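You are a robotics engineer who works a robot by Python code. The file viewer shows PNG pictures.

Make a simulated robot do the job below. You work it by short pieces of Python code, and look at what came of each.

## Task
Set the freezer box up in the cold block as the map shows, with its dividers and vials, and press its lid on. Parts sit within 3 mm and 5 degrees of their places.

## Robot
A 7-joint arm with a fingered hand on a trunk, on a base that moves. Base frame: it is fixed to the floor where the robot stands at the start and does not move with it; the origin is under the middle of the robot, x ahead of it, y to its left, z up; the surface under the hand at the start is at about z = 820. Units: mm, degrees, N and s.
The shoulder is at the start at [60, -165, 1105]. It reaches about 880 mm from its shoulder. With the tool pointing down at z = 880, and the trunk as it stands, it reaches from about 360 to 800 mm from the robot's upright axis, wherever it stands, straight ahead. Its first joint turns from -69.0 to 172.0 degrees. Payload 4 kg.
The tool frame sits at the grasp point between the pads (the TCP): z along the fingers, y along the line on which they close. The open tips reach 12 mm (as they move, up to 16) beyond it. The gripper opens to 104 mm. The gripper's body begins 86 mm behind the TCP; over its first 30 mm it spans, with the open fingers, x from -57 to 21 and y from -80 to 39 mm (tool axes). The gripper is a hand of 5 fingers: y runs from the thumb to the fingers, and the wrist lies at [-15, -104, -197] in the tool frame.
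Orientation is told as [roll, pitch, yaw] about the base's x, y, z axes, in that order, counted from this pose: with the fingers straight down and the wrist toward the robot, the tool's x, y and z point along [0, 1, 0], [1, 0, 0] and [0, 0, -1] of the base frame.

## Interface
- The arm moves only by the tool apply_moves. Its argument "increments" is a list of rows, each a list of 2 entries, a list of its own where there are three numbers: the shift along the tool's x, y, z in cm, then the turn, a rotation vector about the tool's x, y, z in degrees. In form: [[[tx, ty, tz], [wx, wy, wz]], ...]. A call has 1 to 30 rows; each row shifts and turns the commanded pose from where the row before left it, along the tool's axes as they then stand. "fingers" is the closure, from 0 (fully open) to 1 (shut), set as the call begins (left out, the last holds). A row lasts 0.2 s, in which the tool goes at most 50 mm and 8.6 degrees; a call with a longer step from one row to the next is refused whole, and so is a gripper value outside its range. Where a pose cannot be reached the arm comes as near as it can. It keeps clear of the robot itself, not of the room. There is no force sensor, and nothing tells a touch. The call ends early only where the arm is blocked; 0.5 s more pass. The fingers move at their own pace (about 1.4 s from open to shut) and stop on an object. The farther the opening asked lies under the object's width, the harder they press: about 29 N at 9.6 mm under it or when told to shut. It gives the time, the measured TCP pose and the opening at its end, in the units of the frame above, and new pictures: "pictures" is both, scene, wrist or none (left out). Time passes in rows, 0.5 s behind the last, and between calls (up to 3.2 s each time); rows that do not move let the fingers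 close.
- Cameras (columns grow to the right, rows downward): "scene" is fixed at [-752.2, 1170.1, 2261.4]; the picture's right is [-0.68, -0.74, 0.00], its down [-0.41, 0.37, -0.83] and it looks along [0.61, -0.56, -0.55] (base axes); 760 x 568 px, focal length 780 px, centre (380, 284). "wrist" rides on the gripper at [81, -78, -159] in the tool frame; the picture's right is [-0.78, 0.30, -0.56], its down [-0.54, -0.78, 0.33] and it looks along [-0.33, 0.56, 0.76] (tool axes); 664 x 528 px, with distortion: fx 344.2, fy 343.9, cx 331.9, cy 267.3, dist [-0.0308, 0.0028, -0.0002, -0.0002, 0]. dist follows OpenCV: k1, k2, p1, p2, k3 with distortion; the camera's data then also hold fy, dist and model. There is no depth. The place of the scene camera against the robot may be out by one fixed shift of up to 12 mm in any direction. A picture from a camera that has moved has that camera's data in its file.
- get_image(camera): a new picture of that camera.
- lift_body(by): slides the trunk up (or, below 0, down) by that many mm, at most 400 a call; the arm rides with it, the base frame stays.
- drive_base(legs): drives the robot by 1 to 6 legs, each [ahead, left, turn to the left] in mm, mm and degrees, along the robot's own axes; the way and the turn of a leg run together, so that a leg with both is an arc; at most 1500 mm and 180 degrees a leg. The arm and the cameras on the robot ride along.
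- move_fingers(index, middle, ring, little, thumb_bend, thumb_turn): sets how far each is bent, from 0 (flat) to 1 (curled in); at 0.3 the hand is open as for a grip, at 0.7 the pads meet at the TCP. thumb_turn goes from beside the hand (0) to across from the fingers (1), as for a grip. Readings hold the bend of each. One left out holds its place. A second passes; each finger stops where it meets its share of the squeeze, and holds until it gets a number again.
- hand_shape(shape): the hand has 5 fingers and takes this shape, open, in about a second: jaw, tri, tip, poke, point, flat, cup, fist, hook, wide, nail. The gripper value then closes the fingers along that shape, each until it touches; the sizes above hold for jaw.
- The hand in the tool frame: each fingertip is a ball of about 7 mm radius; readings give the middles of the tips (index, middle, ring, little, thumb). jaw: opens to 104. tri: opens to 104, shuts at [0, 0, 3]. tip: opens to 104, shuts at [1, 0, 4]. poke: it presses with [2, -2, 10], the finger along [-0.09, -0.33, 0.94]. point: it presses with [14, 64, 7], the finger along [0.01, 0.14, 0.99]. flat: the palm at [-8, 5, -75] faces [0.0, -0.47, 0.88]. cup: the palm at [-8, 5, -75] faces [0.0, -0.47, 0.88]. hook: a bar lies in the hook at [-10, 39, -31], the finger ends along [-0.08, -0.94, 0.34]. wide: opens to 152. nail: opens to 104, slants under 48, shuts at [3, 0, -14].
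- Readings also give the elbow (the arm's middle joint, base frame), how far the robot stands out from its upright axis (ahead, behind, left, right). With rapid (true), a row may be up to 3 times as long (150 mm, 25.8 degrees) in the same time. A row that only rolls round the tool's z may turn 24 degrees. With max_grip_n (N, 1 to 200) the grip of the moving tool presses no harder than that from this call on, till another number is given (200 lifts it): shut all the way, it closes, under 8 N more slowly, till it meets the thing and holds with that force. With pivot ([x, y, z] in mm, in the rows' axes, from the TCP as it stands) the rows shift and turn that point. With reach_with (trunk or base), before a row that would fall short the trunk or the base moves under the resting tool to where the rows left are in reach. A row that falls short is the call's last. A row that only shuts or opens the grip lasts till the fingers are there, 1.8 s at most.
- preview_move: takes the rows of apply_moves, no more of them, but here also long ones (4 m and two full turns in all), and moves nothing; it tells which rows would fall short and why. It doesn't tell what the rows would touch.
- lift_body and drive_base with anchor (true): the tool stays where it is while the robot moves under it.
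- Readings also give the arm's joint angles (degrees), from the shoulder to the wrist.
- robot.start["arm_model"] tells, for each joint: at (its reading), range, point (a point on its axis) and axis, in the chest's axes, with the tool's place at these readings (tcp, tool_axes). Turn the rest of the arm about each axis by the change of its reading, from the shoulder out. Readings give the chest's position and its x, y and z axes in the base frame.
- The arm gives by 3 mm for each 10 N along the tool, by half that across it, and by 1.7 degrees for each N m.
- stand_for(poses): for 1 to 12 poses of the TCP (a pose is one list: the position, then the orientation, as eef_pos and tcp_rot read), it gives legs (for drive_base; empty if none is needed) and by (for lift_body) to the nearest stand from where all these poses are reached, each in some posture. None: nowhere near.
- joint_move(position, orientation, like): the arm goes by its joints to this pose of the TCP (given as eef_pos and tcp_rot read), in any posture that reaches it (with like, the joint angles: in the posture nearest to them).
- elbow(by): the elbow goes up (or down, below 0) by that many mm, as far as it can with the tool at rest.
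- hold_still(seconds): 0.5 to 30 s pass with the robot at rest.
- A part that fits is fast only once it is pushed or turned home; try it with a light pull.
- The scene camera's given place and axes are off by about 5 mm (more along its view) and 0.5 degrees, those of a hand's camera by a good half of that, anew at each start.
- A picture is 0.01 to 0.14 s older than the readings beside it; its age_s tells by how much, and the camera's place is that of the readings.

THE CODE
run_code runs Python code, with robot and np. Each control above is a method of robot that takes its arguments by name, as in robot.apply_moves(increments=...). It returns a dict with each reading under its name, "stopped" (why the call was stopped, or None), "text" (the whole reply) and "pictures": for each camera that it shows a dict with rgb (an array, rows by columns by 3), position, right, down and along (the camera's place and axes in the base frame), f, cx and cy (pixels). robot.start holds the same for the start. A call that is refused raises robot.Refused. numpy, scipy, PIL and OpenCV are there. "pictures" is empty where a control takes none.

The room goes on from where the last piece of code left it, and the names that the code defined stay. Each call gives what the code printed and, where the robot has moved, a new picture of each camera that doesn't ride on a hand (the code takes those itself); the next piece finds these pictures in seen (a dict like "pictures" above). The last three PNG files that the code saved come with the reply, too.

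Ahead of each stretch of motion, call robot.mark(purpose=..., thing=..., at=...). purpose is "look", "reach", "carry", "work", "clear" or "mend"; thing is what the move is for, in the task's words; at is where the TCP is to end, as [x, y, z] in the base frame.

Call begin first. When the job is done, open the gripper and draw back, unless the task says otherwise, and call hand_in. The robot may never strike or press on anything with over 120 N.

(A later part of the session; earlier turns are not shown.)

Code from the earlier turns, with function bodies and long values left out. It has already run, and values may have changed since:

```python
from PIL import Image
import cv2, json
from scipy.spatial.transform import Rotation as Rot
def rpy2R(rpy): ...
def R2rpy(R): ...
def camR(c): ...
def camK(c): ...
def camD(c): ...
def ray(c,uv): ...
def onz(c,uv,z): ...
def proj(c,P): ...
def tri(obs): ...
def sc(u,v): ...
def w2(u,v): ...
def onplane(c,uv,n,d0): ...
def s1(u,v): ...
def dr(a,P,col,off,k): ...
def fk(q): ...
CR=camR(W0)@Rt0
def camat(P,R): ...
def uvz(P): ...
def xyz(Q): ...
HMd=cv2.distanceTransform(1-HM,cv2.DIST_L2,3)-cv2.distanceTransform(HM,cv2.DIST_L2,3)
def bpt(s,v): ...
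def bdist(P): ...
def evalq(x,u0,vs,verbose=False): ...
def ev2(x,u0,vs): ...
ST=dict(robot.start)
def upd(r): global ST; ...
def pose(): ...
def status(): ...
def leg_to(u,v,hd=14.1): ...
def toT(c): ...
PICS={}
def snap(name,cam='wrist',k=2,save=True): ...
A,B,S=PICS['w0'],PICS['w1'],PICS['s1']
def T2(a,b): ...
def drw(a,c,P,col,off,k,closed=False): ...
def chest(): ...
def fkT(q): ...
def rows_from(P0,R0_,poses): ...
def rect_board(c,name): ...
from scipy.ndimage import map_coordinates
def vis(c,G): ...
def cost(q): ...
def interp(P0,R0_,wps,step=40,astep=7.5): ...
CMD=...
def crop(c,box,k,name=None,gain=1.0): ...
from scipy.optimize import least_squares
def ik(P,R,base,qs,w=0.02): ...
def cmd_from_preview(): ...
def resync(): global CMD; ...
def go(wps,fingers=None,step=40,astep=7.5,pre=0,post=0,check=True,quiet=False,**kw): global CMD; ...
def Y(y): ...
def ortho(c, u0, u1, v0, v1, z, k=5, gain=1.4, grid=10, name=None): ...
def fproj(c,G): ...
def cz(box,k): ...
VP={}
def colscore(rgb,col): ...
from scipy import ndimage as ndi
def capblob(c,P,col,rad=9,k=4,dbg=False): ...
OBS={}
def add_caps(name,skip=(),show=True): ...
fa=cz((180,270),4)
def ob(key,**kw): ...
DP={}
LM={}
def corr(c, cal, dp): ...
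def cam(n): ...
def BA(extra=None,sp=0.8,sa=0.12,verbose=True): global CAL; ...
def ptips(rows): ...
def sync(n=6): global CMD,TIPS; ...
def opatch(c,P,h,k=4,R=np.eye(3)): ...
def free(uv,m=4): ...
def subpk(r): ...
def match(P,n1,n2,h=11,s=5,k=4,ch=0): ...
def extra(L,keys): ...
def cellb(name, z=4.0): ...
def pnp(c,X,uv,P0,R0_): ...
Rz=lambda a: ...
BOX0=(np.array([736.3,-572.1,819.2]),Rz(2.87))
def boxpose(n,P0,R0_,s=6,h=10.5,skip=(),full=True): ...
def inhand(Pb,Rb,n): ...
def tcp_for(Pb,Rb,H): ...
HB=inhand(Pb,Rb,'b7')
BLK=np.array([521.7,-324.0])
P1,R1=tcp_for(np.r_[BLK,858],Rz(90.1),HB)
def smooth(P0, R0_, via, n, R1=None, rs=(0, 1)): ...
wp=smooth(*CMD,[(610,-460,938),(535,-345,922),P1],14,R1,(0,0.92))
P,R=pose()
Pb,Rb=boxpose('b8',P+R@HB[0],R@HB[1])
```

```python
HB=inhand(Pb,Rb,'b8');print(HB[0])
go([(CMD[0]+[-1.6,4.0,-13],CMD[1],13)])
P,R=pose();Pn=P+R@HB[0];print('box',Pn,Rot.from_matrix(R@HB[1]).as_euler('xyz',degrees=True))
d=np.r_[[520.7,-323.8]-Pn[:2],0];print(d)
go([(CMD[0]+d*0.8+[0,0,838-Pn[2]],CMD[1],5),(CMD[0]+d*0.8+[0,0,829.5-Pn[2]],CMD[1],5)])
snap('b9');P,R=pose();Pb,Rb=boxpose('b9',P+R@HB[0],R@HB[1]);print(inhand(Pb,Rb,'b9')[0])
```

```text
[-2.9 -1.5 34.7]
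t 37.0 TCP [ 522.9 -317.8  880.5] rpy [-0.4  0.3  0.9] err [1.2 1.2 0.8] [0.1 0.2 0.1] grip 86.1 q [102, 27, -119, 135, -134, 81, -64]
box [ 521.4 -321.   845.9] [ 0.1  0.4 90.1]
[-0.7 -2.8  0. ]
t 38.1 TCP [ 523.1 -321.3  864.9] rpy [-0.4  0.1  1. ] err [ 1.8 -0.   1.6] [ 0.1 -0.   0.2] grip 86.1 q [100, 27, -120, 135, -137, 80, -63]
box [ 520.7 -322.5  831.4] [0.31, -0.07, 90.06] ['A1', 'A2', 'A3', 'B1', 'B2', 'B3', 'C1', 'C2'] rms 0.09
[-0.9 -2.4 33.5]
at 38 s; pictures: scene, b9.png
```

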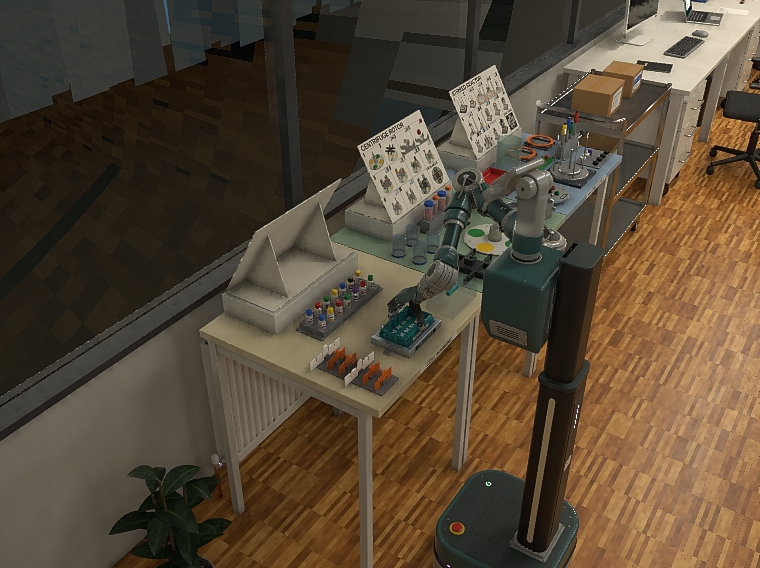

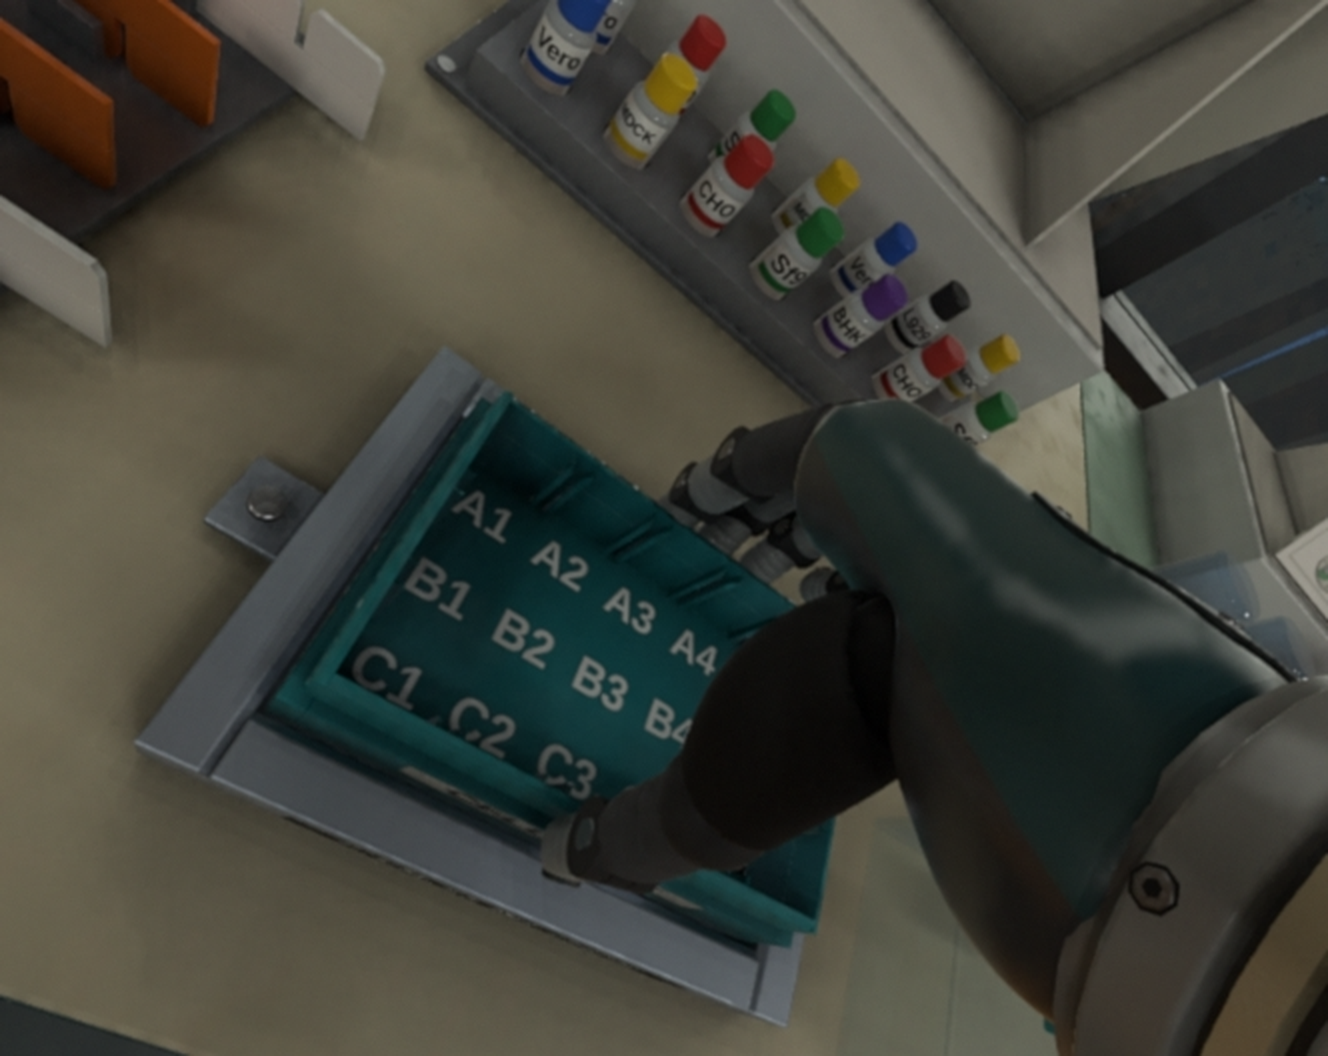

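```python
for n,c in PICS.items():
    if 'pose' in c and n[0]!='s':
        P,R=c['pose'];print(n,R.T@(c['position']-P),np.round(np.degrees(Rot.from_matrix((camR(c)@R).T@CR).as_rotvec()),2).tolist())
r=robot.get_image(camera='wrist');print(r.keys(),r['text']);print(uvz(r['pictures']['wrist']['position']),PICS['b9']['position'],r['pictures']['wrist']['age_s'])
```

```text
w0 [  80.3  -77.6 -160.5] [-0.0, 0.0, 0.0]
w1 [  81.   -75.7 -159.5] [0.08, 0.07, 0.04]
m1 [  82.2  -75.2 -160.7] [0.03, 0.09, 0.01]
m2 [  81.5  -76.3 -160.5] [0.0, 0.22, 0.07]
b1 [  82.5  -78.4 -159.9] [-0.08, 0.1, 0.11]
b2 [  81.9  -77.5 -160.2] [-0.06, 0.09, 0.08]
b3 [  82.6  -78.5 -158.7] [0.2, 0.05, -0.15]
b4 [  82.3  -78.4 -158.8] [0.16, 0.14, -0.15]
b5 [  83.6  -78.5 -159.4] [-0.13, 0.08, 0.17]
b6 [  83.9  -78.5 -160.2] [-0.11, 0.09, 0.1]
b7 [  82.7  -78.7 -159. ] [0.02, 0.09, -0.04]
b8 [  80.4  -78.  -159.3] [-0.0, 0.06, 0.1]
b9 [  82.2  -78.6 -160.5] [0.04, 0.1, 0.12]
dict_keys(['stopped', 'text', 'taken', 'pictures']) taken
[ 443.3 -239.4 1025. ] [ 443.3 -239.4 1025. ] 0.031
at 38 s; pictures: none, as the robot has not moved
```

```python
crop(A,(0,150,200,400),5,'c1.png',1.4)
crop(S,(300,330,405,400),13,'c2.png',1.3)
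Image.fromarray(np.hstack([crop(PICS['b8'],(0,0,200,210),3,gain=1.6),crop(PICS['b9'],(0,0,200,210),3,gain=1.6)])).save('c3.png')
```

```text
at 38 s; pictures: c1.png, c2.png, c3.png
```

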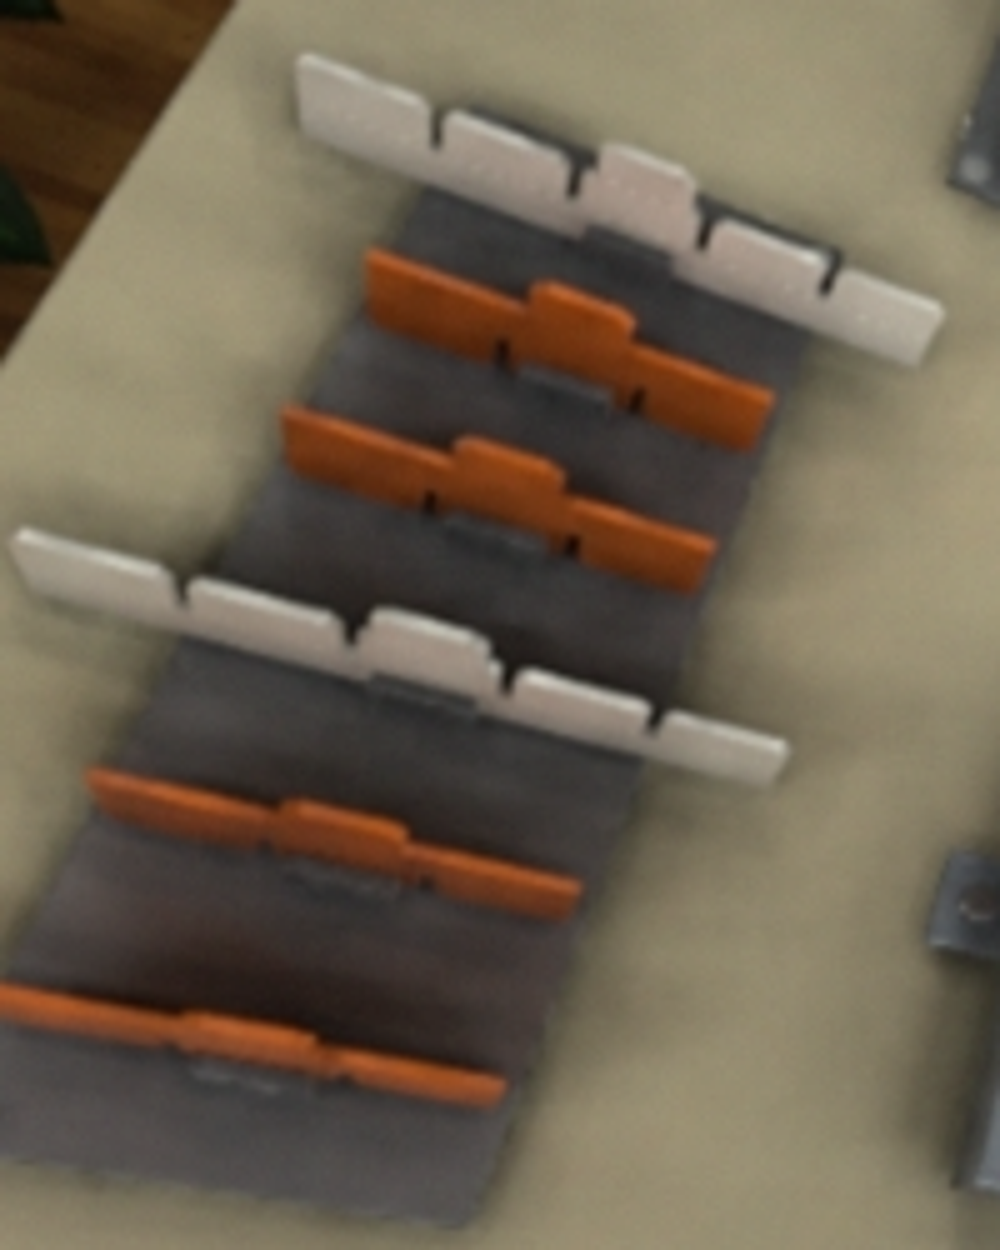

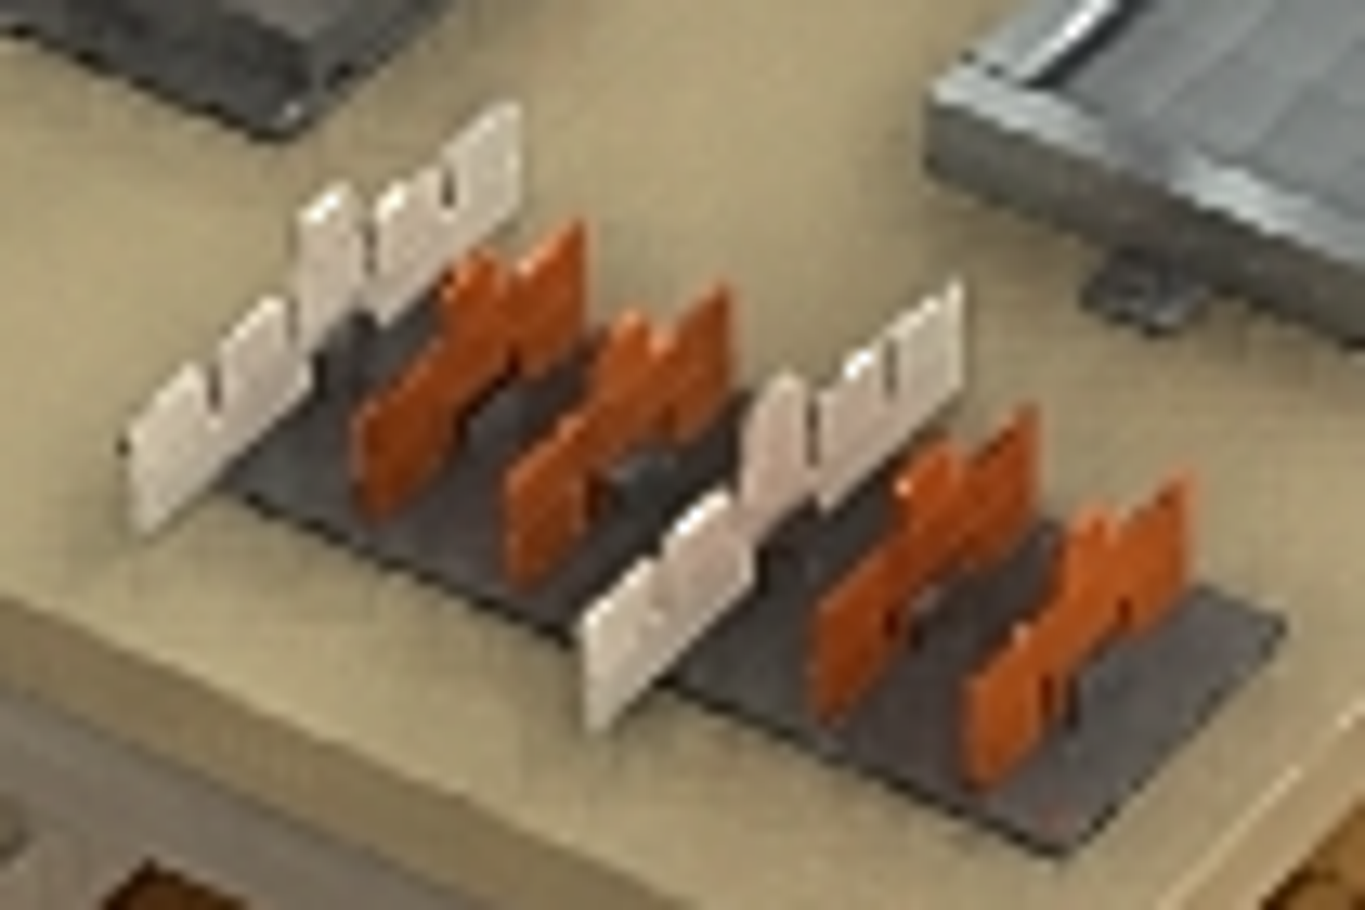

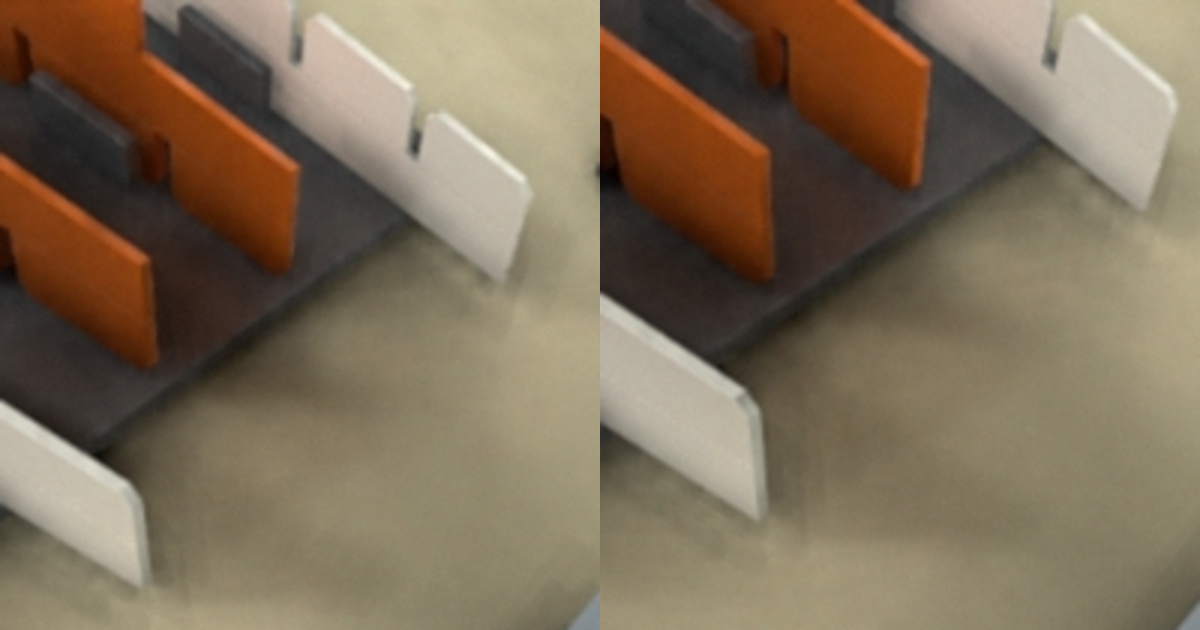

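```python
for k in VP:
    if k in LM: VP[k]=LM[k].copy()
    else: VP[k]=np.array([791.3-48*k[0],-191.6-44*k[1],876.2])
Image.fromarray(np.vstack([add_caps('b8',skip=[(0,0)]),add_caps('b9',skip=[(0,0),(1,0)])])).save('t1.png')
ob('bFL',b8=w2(409,386),b9=w2(446,346));ob('bNL',b8=w2(120,751),b9=w2(136,742),w0=fa(52,467));ob('bNR',b8=w2(719,1006),b9=w2(787,1025))
ob('sNL',b8=w2(183,779),b9=w2(207,774),w0=fa(116,476));ob('sNR',b8=w2(684,993),b9=w2(752,1012))
ob('scL',b8=w2(240,532),b9=w2(265,503),w0=fa(64,240));ob('scV',b8=w2(418,109),b9=w2(447,64),w0=w2(390,368),w1=w2(64,537))
ob('gfr',b8=w2(984,268),b9=w2(1027,245))
fd=cz((0,150),5);g8=cz((0,0),3);g9=lambda u,v:g8(u-600,v)
ob('d_w1br',w0=fd(916,368),b8=g8(501,281),b9=g9(1142,211));ob('d_o1tr',w0=fd(774,400),b8=g8(297,170),b9=g9(927,67));ob('d_o2tr',w0=fd(716,546),b8=g8(149,259),b9=g9(767,152))
ob('d_o1br',w0=fd(754,452),b8=g8(284,274),b9=g9(913,190));ob('d_w2br',w0=fd(772,786),b8=g8(143,589),b9=g9(760,522));ob('d_w1s',w0=fd(825,294),b8=g8(413,157),b9=g9(1048,71))
BA(extra)
for k,v in LM.items():
    if not(isinstance(k,str) and k[0] in 'lmg'): print(k,v,end=' ')
```

```text
CAL [0.05, 1.17, 1.77, -0.05, 0.34, -0.1] sd [1.26, 1.24, 1.34, 0.12, 0.1, 0.13] cost 49.4 203
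b1 [0.17, -0.1, -0.59, -0.02, -0.03, 0.01] rms 0.4 [('xC1', np.float64(1.3))]
b2 [0.02, 0.21, -0.99, 0.03, -0.05, -0.03] rms 0.29 []
b8 [0.0, 0.59, 0.28, -0.09, -0.03, 0.01] rms 0.28 []
b9 [0.38, -0.93, 0.47, -0.07, -0.02, 0.02] rms 0.28 []
m1 [-0.56, 0.01, 0.34, -0.06, 0.04, 0.01] rms 0.17 []
m2 [0.05, -0.4, -0.1, -0.05, 0.05, -0.04] rms 0.2 []
w0 [0.35, 0.49, -0.44, 0.08, 0.03, 0.07] rms 0.63 [('gfr', np.float64(1.9)), ('bNL', np.float64(1.9))]
w1 [-0.43, 0.06, 1.03, 0.03, 0.01, 0.04] rms 0.48 [('gfr', np.float64(1.6)), ('xA1', np.float64(1.3))]
(0, 0) [ 790.9 -191.   874.5] (0, 1) [ 791.2 -234.9  874.5] (0, 2) [ 791.5 -279.1  874.7] (0, 3) [ 791.9 -323.3  874.5] (0, 4) [ 791.6 -367.5  874.7] (1, 0) [ 743.  -191.   874.4] (1, 1) [ 743.4 -234.9  874.4] (1, 2) [ 743.5 -279.1  874.5] (1, 3) [ 743.6 -323.4  874.6] (1, 4) [ 743.5 -367.5  874.7] (0, 6) [ 791.3 -455.4  874.5] (1, 6) [ 743.1 -455.4  874. ] bFL [ 587.4 -228.9  843.1] bFR [ 587.8 -418.1  843. ] sFL [ 587.3 -244.2  843. ] sFR [ 587.9 -403.9  843. ] btl [ 853.3 -104.1  884.2] T_fl [1065.8    3.2  818.3] T_fr [1065.5 -654.7  818.3] T_nr [ 407.5 -653.4  818.6] wash [ 707.5 -950.9  828.4] knob [  706.4 -1018.    842.7] xA1 [ 811.1 -614.5  855.3] xA5 [ 665.1 -622.1  855.2] xC1 [ 807.8 -522.8  855.1] scr [ 811.5 -488.   821.5] stc [ 851.8 -541.6  891.6] T_cs [ 853.  -767.5  818.2] (1, 5) [ 743.4 -411.6  874.2] bNL [ 455.4 -228.6  843. ] bNR [ 456.2 -419.1  843. ] sNL [ 455.4 -243.7  843.1] sNR [ 455.8 -404.3  843. ] scL [ 520.9 -216.1  825.3] scV [ 721.5 -159.8  825.6] d_w1br [ 655.  -162.1  824.8] d_o1tr [ 616.3 -133.3  855.6] d_o2tr [ 576.8 -133.4  856.3] d_o1br [ 615.  -133.4  826.5] d_w2br [ 534.6 -162.9  825.4] d_w1s [ 657.  -134.3  838.3]
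at 38 s; pictures: t1.png
```

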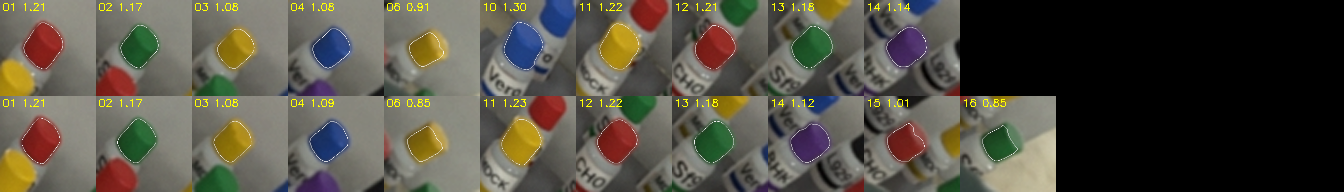

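```python
for n in('b8','b9'):
    for k in[(0,6),(1,5),(1,6),(1,0)]: OBS.pop((n,k),None)
BA(extra,verbose=False)
def vortho(c,O,e,a0,a1,z0,z1,k=8,gain=1.5,grid=10,name=None,ez=np.array([0,0,1.])):
    # the upright plane through O along e; a runs to the right
    aa=a0+(np.arange(int((a1-a0)*k))+.5)/k;zz=z1-(np.arange(int((z1-z0)*k))+.5)/k
    ZZ,AA=np.meshgrid(zz,aa,indexing='ij');G=np.array(O,float)+AA.reshape(-1,1)*np.array(e,float)+ZZ.reshape(-1,1)*ez
    uv=fproj(c,G).reshape(len(zz),len(aa),2).astype(np.float32)
    a=cv2.remap(np.clip(c['rgb']*float(gain),0,255).astype('uint8'),uv[...,0],uv[...,1],cv2.INTER_CUBIC)
    if grid:
        for z in np.arange(np.ceil(z0/grid)*grid,z1,grid):
            y=int((z1-z)*k);cv2.putText(a,str(int(z)),(2,y+4),0,0.35,(0,255,255),1)
            for x in np.arange(np.ceil(a0/grid)*grid,a1,grid): cv2.circle(a,(int((x-a0)*k),y),1,(0,255,255),-1)
        for x in np.arange(np.ceil(a0/grid)*grid,a1,grid): cv2.putText(a,str(int(x)),(int((x-a0)*k)-8,12),0,0.35,(0,255,255),1)
    if name: Image.fromarray(a).save(name)
    return a
Image.fromarray(np.vstack([vortho(cam('w0'),[655,0,0],[0,-1,0],10,170,818,878,7),vortho(cam('w0'),[615,0,0],[0,-1,0],10,170,818,878,7)])).save('o1.png')
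Image.fromarray(np.vstack([vortho(cam('b8'),[655,0,0],[0,-1,0],10,170,818,878,7),vortho(cam('b8'),[615,0,0],[0,-1,0],10,170,818,878,7)])).save('o2.png')
```

```text
CAL [0.3, 1.47, 1.64, -0.02, 0.3, -0.02] sd [1.29, 1.25, 1.35, 0.12, 0.11, 0.14] cost 43.8 193
at 38 s; pictures: o1.png, o2.png
```

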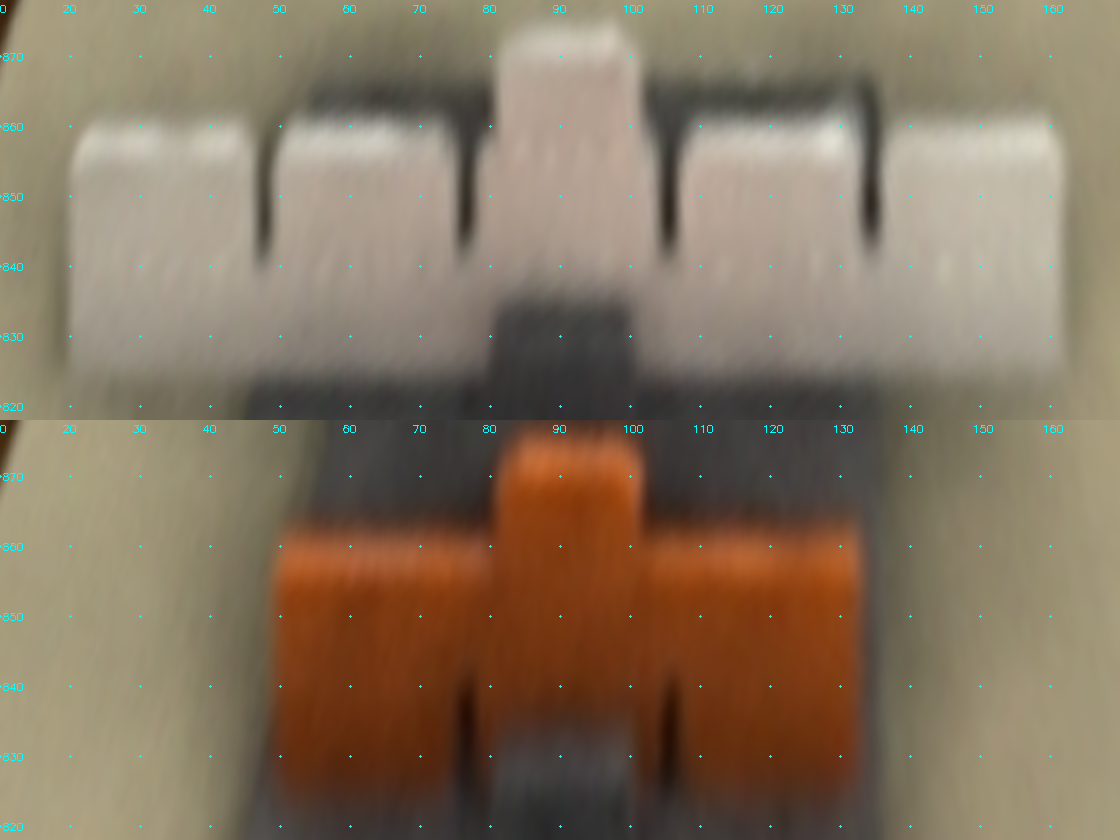

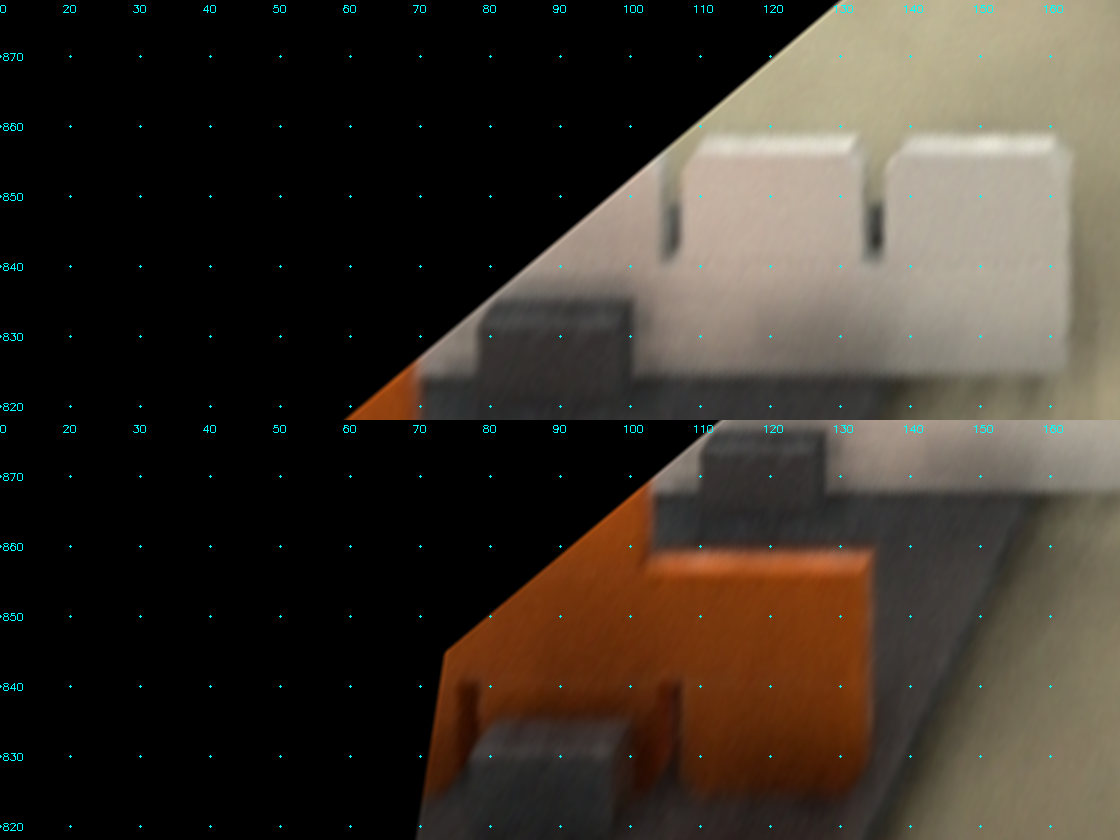

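```python
robot.mark(purpose='clear',thing='freezer box',at=xyz([522,-320,905]).tolist())
go([(CMD[0]+[0,0,8],CMD[1],8),(CMD[0]+[0,2,45],CMD[1],20)],fingers=0.0,pre=2,max_grip_n=200)
snap('b10',save=False);BOXP,BOXR=boxpose('b10',np.array([520.7,-322.5,831]),Rz(90.06))
robot.mark(purpose='reach',thing='white divider',at=xyz([536,-91,866]).tolist())
go(smooth(*CMD,[(528,-230,935),(536,-91.2,925)],7,Y(0)))
upd(robot.hand_shape(shape='tip'));print(ST['fingertips'],ST['bend'],ST['grip_width'])
snap('d1');status()
```

```text
t 40.4 TCP [ 522.  -320.9  909. ] rpy [-0.3  0.2  0.9] err [ 0.8 -1.7  0.7] [0.2 0.1 0.1] grip 95.7 q [106, 29, -116, 137, -129, 81, -66]
box [ 522.  -323.4  832.6] [-0.19, 0.05, 90.07] ['A1', 'A2', 'A3', 'A4', 'B1', 'B2', 'B3', 'B4', 'C1', 'C2', 'C3'] rms 0.09
t 43.1 TCP [537.2 -93.7 921.9] rpy [ 0.3  0.1 -0. ] err [ 1.2 -2.5 -3.1] [ 0.3  0.1 -0. ] grip 95.7 q [97, -8, -100, 102, -121, 91, -68]
[[1.4, 58.5, 1.7], [-9.1, -3.1, -46.4], [-24.9, -8.2, -49.7], [-36.1, -8.8, -56.2], [-0.1, -59.2, 1.2]] [0.31, 0.92, 0.92, 0.93, 0.35, 0.97] 90.7
t 44.1 TCP(uvz) [537.  -93.5 922. ] rpy [ 0.3  0.1 -0. ] grip 90.7 q [96.8, -7.6, -100.4, 101.8, -120.6, 90.7, -67.7] base [ 116.6 -314.2] -0.2 chest z 1152.2
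at 44 s; pictures: scene, d1.png
```

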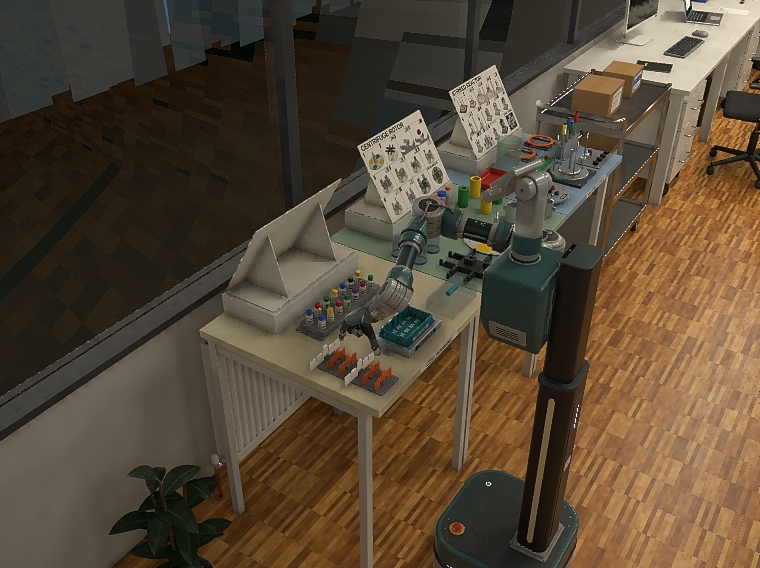

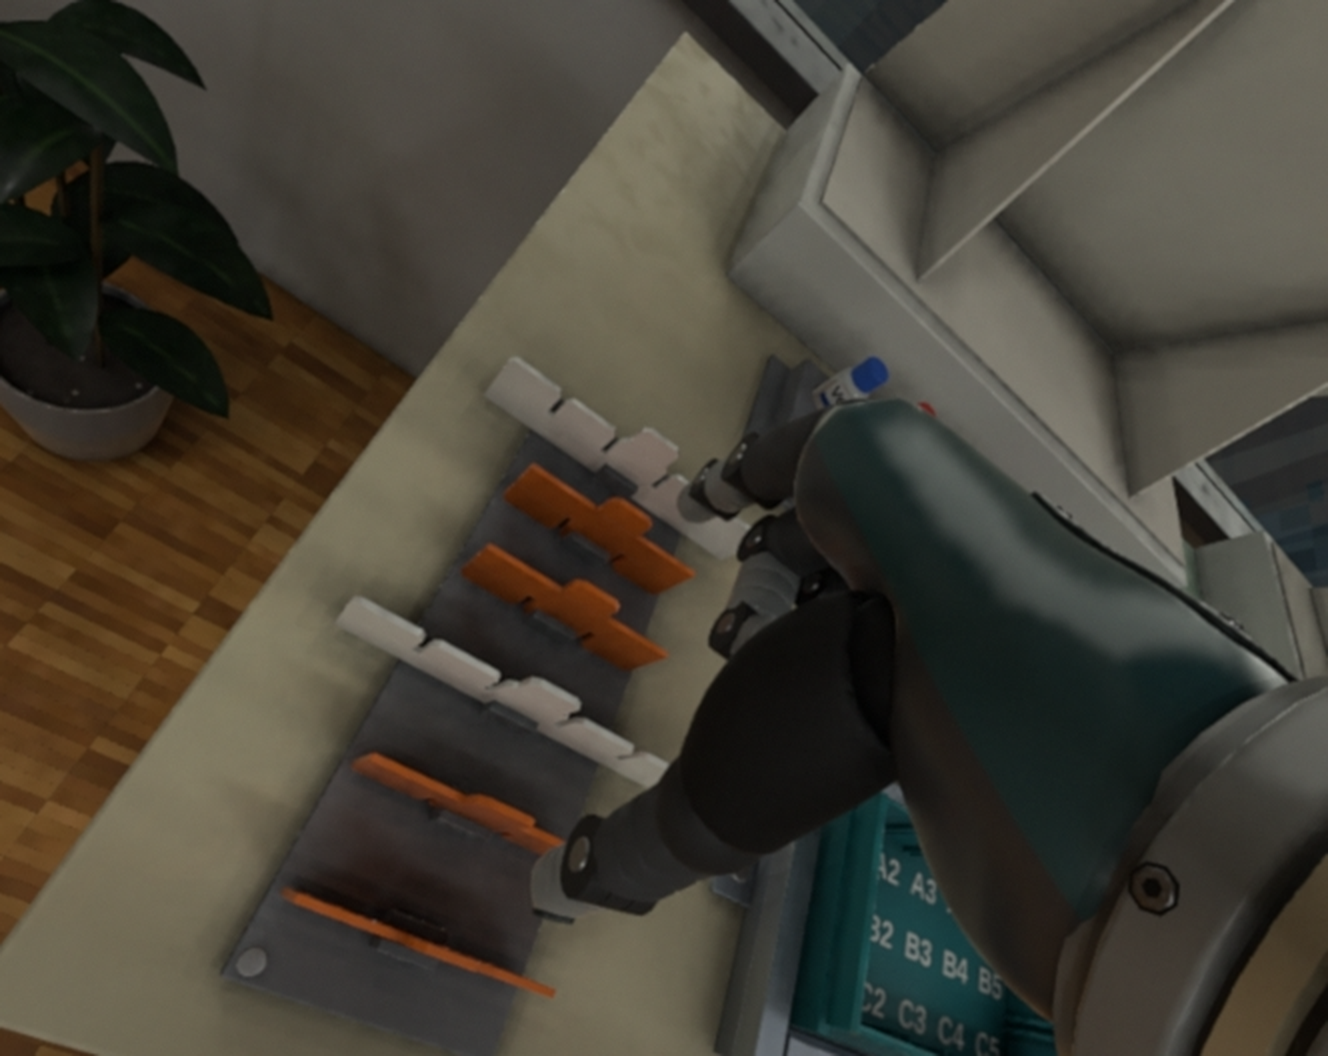

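```python
ob('T_fl',d1=w2(686,32));ob('btl',d1=w2(803,203));ob('gfl',d1=w2(919,279),w0=w2(527,190));ob('gfr',d1=w2(1130,496))
uv=capblob(cam('d1'),LM[(0,0)],'blue');OBS[('d1',(0,0))]=uv
for k in('w0','b8','b9'): OBS.pop((k,'gfr'),None) if k=='w0' else None
ob('d_o1tr',d1=w2(694,574));ob('d_o2tr',d1=w2(668,655));ob('d_o1br',d1=w2(653,593))
BA(extra,verbose=False);print(DP['d1'])
c=cam('d1')
Image.fromarray(np.vstack([vortho(c,[654.5,0,0],[0,-1,0],10,170,818,880,8),vortho(c,[614.5,0,0],[0,-1,0],10,170,818,880,8)])).save('o1.png')
crop(c,(155,165,375,505),4,'c1.png',1.6);
```

```text
CAL [0.14, 1.63, 1.6, -0.01, 0.3, -0.06] sd [1.25, 1.17, 1.32, 0.11, 0.1, 0.11] cost 46.0 207
[ 0.1 -0.1  0.1 -0.1 -0.   0. ]
at 44 s; pictures: o1.png, c1.png
```

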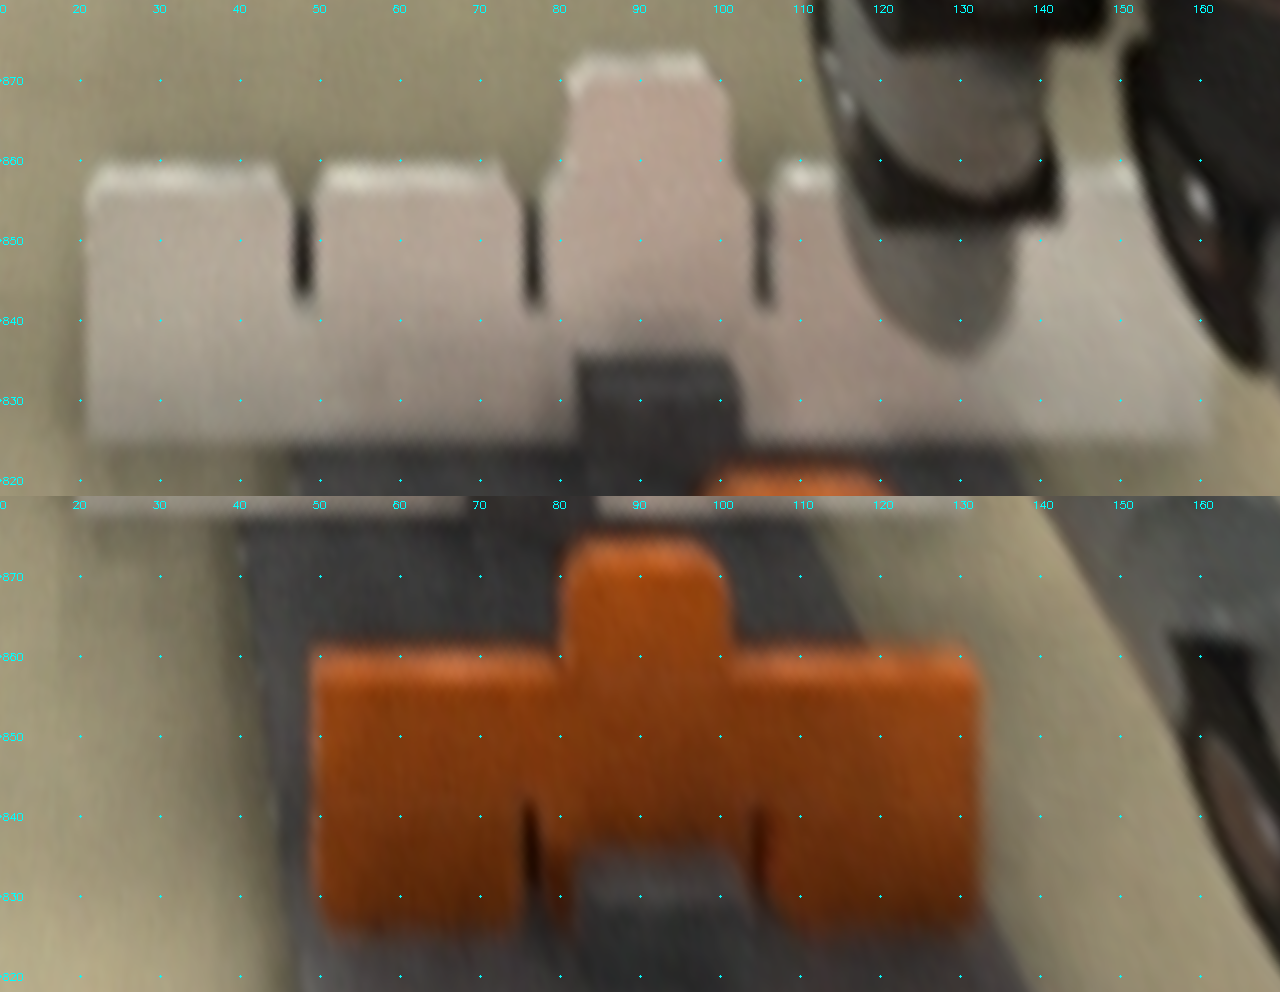

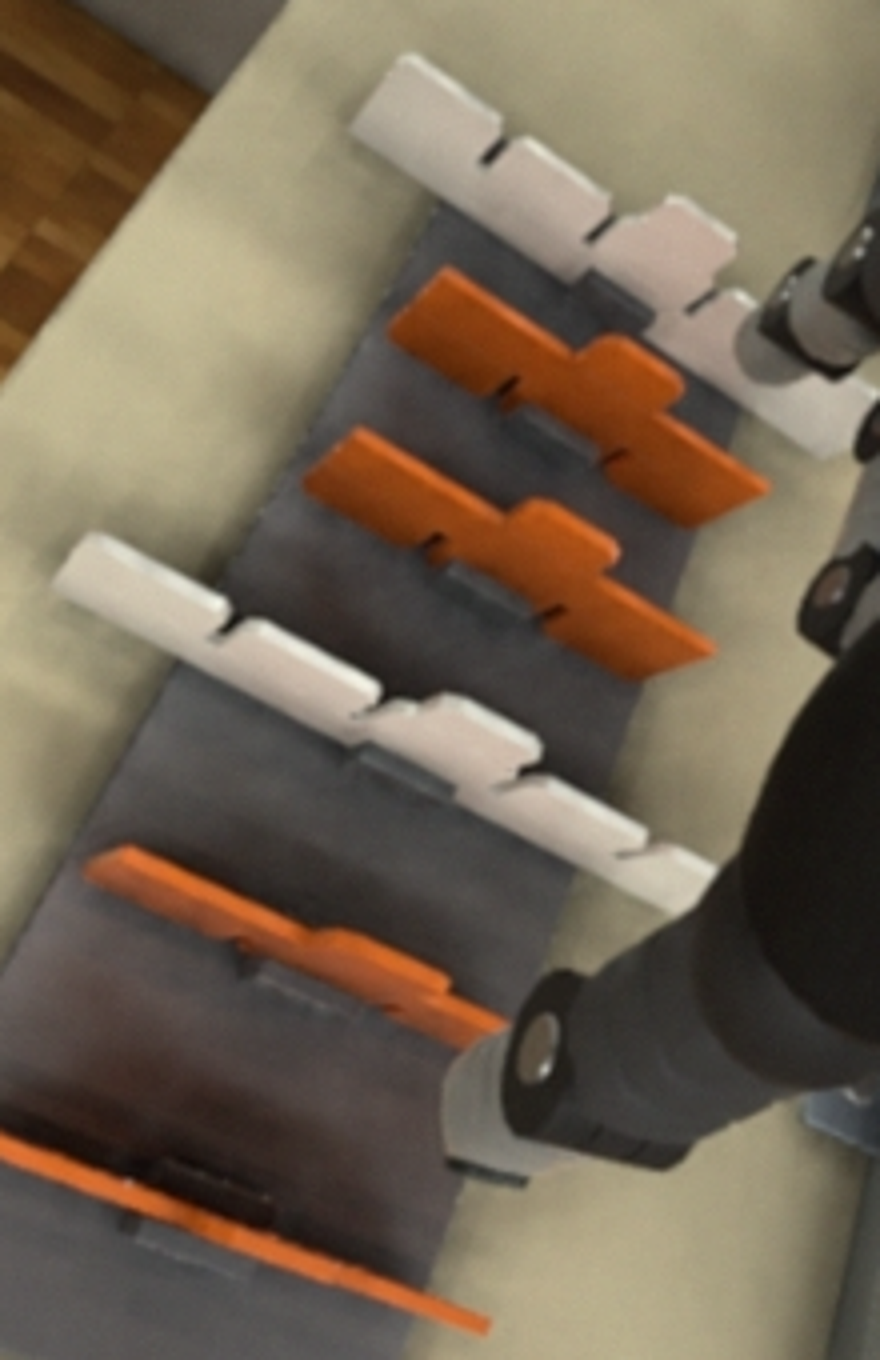

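```python
SH=dict(Lw=70.7,Lo=41.9,H=32.,T=46.,t=2.5,tw=10.)
def outline(kind,S=None):
    S=S or SH;H,T,tw=S['H'],S['T'],S['tw'];w=1.7;ch=2.5
    if kind=='white':
        L=S['Lw'];h=[(0,0),(L,0),(L,H-ch),(L-ch,H)]
        for x in(43.2,14.4): h+=[(x+w+ch,H),(x+w,H-ch),(x+w,16),(x-w,16),(x-w,H-ch),(x-w-ch,H)]
        h+=[(tw,H+.01),(tw,T-ch),(tw-ch,T),(0,T)]
    else:
        L=S['Lo'];x=14.4;h=[(0,0),(x-w-ch,0),(x-w,ch),(x-w,16),(x+w,16),(x+w,ch),(x+w+ch,0),(L-ch,0),(L,ch),(L,H),(tw,H),(tw,T-ch),(tw-ch,T),(0,T)]
    return np.array(h[1:-1]+[(-a,z) for a,z in h[-2:0:-1]],float)
def dsamples(kind,S=None):
    S=S or SH;o=outline(kind,S);o0=outline(kind,SH0);pts=[];dirs=[]
    for sg in(-1,1):
        for i in range(len(o)):
            a,b=o[i],o[(i+1)%len(o)];l=np.linalg.norm(o0[(i+1)%len(o)]-o0[i])
            if l<6: continue
            if abs(a[0]-b[0])<.1 and 11<abs(a[0])<(60 if kind=='white' else 30): wgt=0
            for s in np.linspace(2/l,1-2/l,max(2,int(l/2))):
                p=a+(b-a)*s;pts.append([p[0],sg*S['t']/2,p[1]]);d=(b-a)/np.linalg.norm(b-a);dirs.append([d[0],0,d[1]])
    return np.array(pts),np.array(dirs)
SH0=dict(SH)
def dmask(c,kind,P,R,k=3,S=None):
    S=S or SH;o=outline(kind,S);m=np.zeros((528*k,664*k),np.uint8)
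    F=[(fproj(c,np.c_[o[:,0],np.full(len(o),sg*S['t']/2),o[:,1]]@R.T+P)+.5)*k-.5 for sg in(-1,1)]
    I=lambda a:[np.round(np.clip(a,-3000,5000)*16).astype(np.int32)]
    for f in F: cv2.fillPoly(m,I(f),1,8,4)
    for i in range(len(o)):
        j=(i+1)%len(o);cv2.fillPoly(m,I(np.array([F[0][i],F[0][j],F[1][j],F[1][i]])),1,8,4)
    return m
def dscore(c,kind):
    a=c['rgb'].astype(np.float32)
    return (a[...,0]-a[...,2]*1.0-0.0*a[...,1])*1.0 if kind=='orange0' else (a[...,0]-a[...,1] if kind=='orange' else a[...,2]*0.7+a[...,0]*0.3)
def mc(a,uv): return map_coordinates(a,[uv[...,1],uv[...,0]],order=1,mode='nearest')
def dedges(c,kind,P,R,rng_=4,hm=None,ok=None,thr=None):
    X,D=dsamples(kind);W=X@R.T+P;uv=fproj(c,W);t=fproj(c,W+D@R.T*0.5)-uv;tl=np.linalg.norm(t,axis=1);t/=tl[:,None];n=np.c_[t[:,1],-t[:,0]]
    m=dmask(c,kind,P,R).astype(np.float32);at=lambda q:mc(m,(q+.5)*3-.5)
    fl=at(uv+n*.8)>at(uv-n*.8);n[fl]*=-1
    good=(at(uv+n*.8)<.3)&(at(uv+n*2.5)<.3)&(at(uv-n*.8)>.7)&(uv.min(1)>4)&(uv[:,0]<659)&(uv[:,1]<523)&(tl>0.15)
    good&=mc(HMd if hm is None else hm,uv)>3
    if ok is not None: good&=ok(X,W)
    s=np.arange(-rng_,rng_+.01,.25);sc_=dscore(c,kind)
    pr=sum(map_coordinates(sc_,(uv[:,None]+s[None,:,None]*n[:,None]+t[:,None]*o_).transpose(2,0,1)[::-1],order=3,mode='nearest') for o_ in(-.7,0,.7))/3
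    g=-ndi.gaussian_filter1d(pr,2.0,axis=1,order=1,mode='nearest')*4;i=g[:,1:-1].argmax(1)+1;r=np.arange(len(i))
    a,b,c_=g[r,i-1],g[r,i],g[r,i+1];d=s[i]+.25*np.clip(.5*(a-c_)/np.minimum(a-2*b+c_,-1e-6),-1,1)
    good&=(b>(thr or (5 if kind=='orange' else 7)))&(np.abs(d)<rng_-.4)
    return np.where(good)[0],(uv+n*d[:,None])[good],n[good]
def dfit(views,kind,P,R,sig=(5,5,5,5,5,5),ok=None,hm=None,ranges=(5,3,2),draw=None,quiet=False):
    Pp,Rp=P.copy(),R.copy();X,_=dsamples(kind);x=np.zeros(6);sig=np.array(sig,float)
    pz=lambda x:(Pp+x[:3],Rot.from_rotvec(np.radians(x[3:])).as_matrix()@Rp)
    for rg in ranges:
        P,R=pz(x);E=[dedges(c,kind,P,R,rg,hm,ok) for c in views]
        def f(x):
            P,R=pz(x);return np.concatenate([((fproj(c,X[i]@R.T+P)-e)*n).sum(1)/0.35 for c,(i,e,n) in zip(views,E) if len(i)]+[x/sig])
        o=least_squares(f,x,loss='cauchy',f_scale=1.5);x=o.x
    P,R=pz(x);sd=np.sqrt(np.diag(np.linalg.pinv(o.jac.T@o.jac)))
    if not quiet: print(kind,P,'rot',Rot.from_matrix(R).as_euler('xyz',degrees=True),'n',[len(e[0]) for e in E],'mad',round(np.median(np.abs(o.fun[:-6]))*.35,2),'sd',sd)
    if draw: ddraw(views[-1],[(kind,P,R)],draw,E[-1][1])
    return P,R
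def ddraw(c,items,name,pts=None,k=5,m=25,gain=1.6,extra_=None):
    mk=sum(dmask(c,kd,P,R,k) for kd,P,R in items);ys,xs=np.where(mk)
    box=(max(0,xs.min()//k-m),max(0,ys.min()//k-m),min(664,xs.max()//k+m),min(528,ys.max()//k+m));a=crop(c,box,k,gain=gain)
    cs,_=cv2.findContours((mk[box[1]*k:box[3]*k,box[0]*k:box[2]*k]>0).astype('uint8'),cv2.RETR_LIST,cv2.CHAIN_APPROX_NONE);cv2.drawContours(a,cs,-1,(0,255,255),1)
    if pts is not None:
        for p_ in pts: cv2.circle(a,tuple(np.round((p_-box[:2]+.5)*k-.5).astype(int).tolist()),2,(255,0,255),-1)
    if extra_:
        for L_ in extra_: drw(a,c,L_,(255,255,0),box[:2],k)
    if name: Image.fromarray(a).save(name)
    return a
notholder=lambda X,W:~((np.abs(X[:,0])<19)&(X[:,2]<18))
DV={}
views=[cam(n) for n in('w0','b8','b9','d1')]
for i,kd in enumerate(['white','orange','orange','white','orange','orange']):
    DV[i]=(kd,)+dfit(views,kd,np.array([656.-40*i,-91.2,824.8]),Rz(90),sig=(3,3,1,1,3,3),ok=notholder)
ddraw(views[-1],list(DV.values()),'c1.png',k=4);
```

```text
white [655.6 -91.  825.1] rot [-0.6 -0.5 90.4] n [212, 73, 59, 141] mad 0.17 sd [0.1 0.1 0.1 0.1 0.1 0.1]
orange [615.9 -90.8 824.8] rot [-0.  -0.4 90.1] n [110, 42, 29, 93] mad 0.15 sd [0.1 0.1 0.1 0.1 0.1 0.1]
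orange [576.  -90.8 824.8] rot [-0.1 -0.6 90.1] n [106, 36, 36, 92] mad 0.2 sd [0.1 0.1 0.1 0.2 0.1 0.1]
white [536.  -91.2 824.9] rot [ 0.  -0.3 89.9] n [115, 34, 36, 128] mad 0.29 sd [0.1 0.1 0.2 0.2 0.1 0.1]
orange [497.9 -93.3 814.3] rot [ 0.6 -0.7 90.1] n [56, 0, 0, 61] mad 0.13 sd [0.2 0.3 1.5 0.6 0.1 0.1]
orange [456.3 -90.3 819.4] rot [ 0.3  0.7 90. ] n [54, 0, 0, 110] mad 0.15 sd [0.  1.2 0.4 0.8 0.1 0. ]
at 44 s; pictures: c1.png
```

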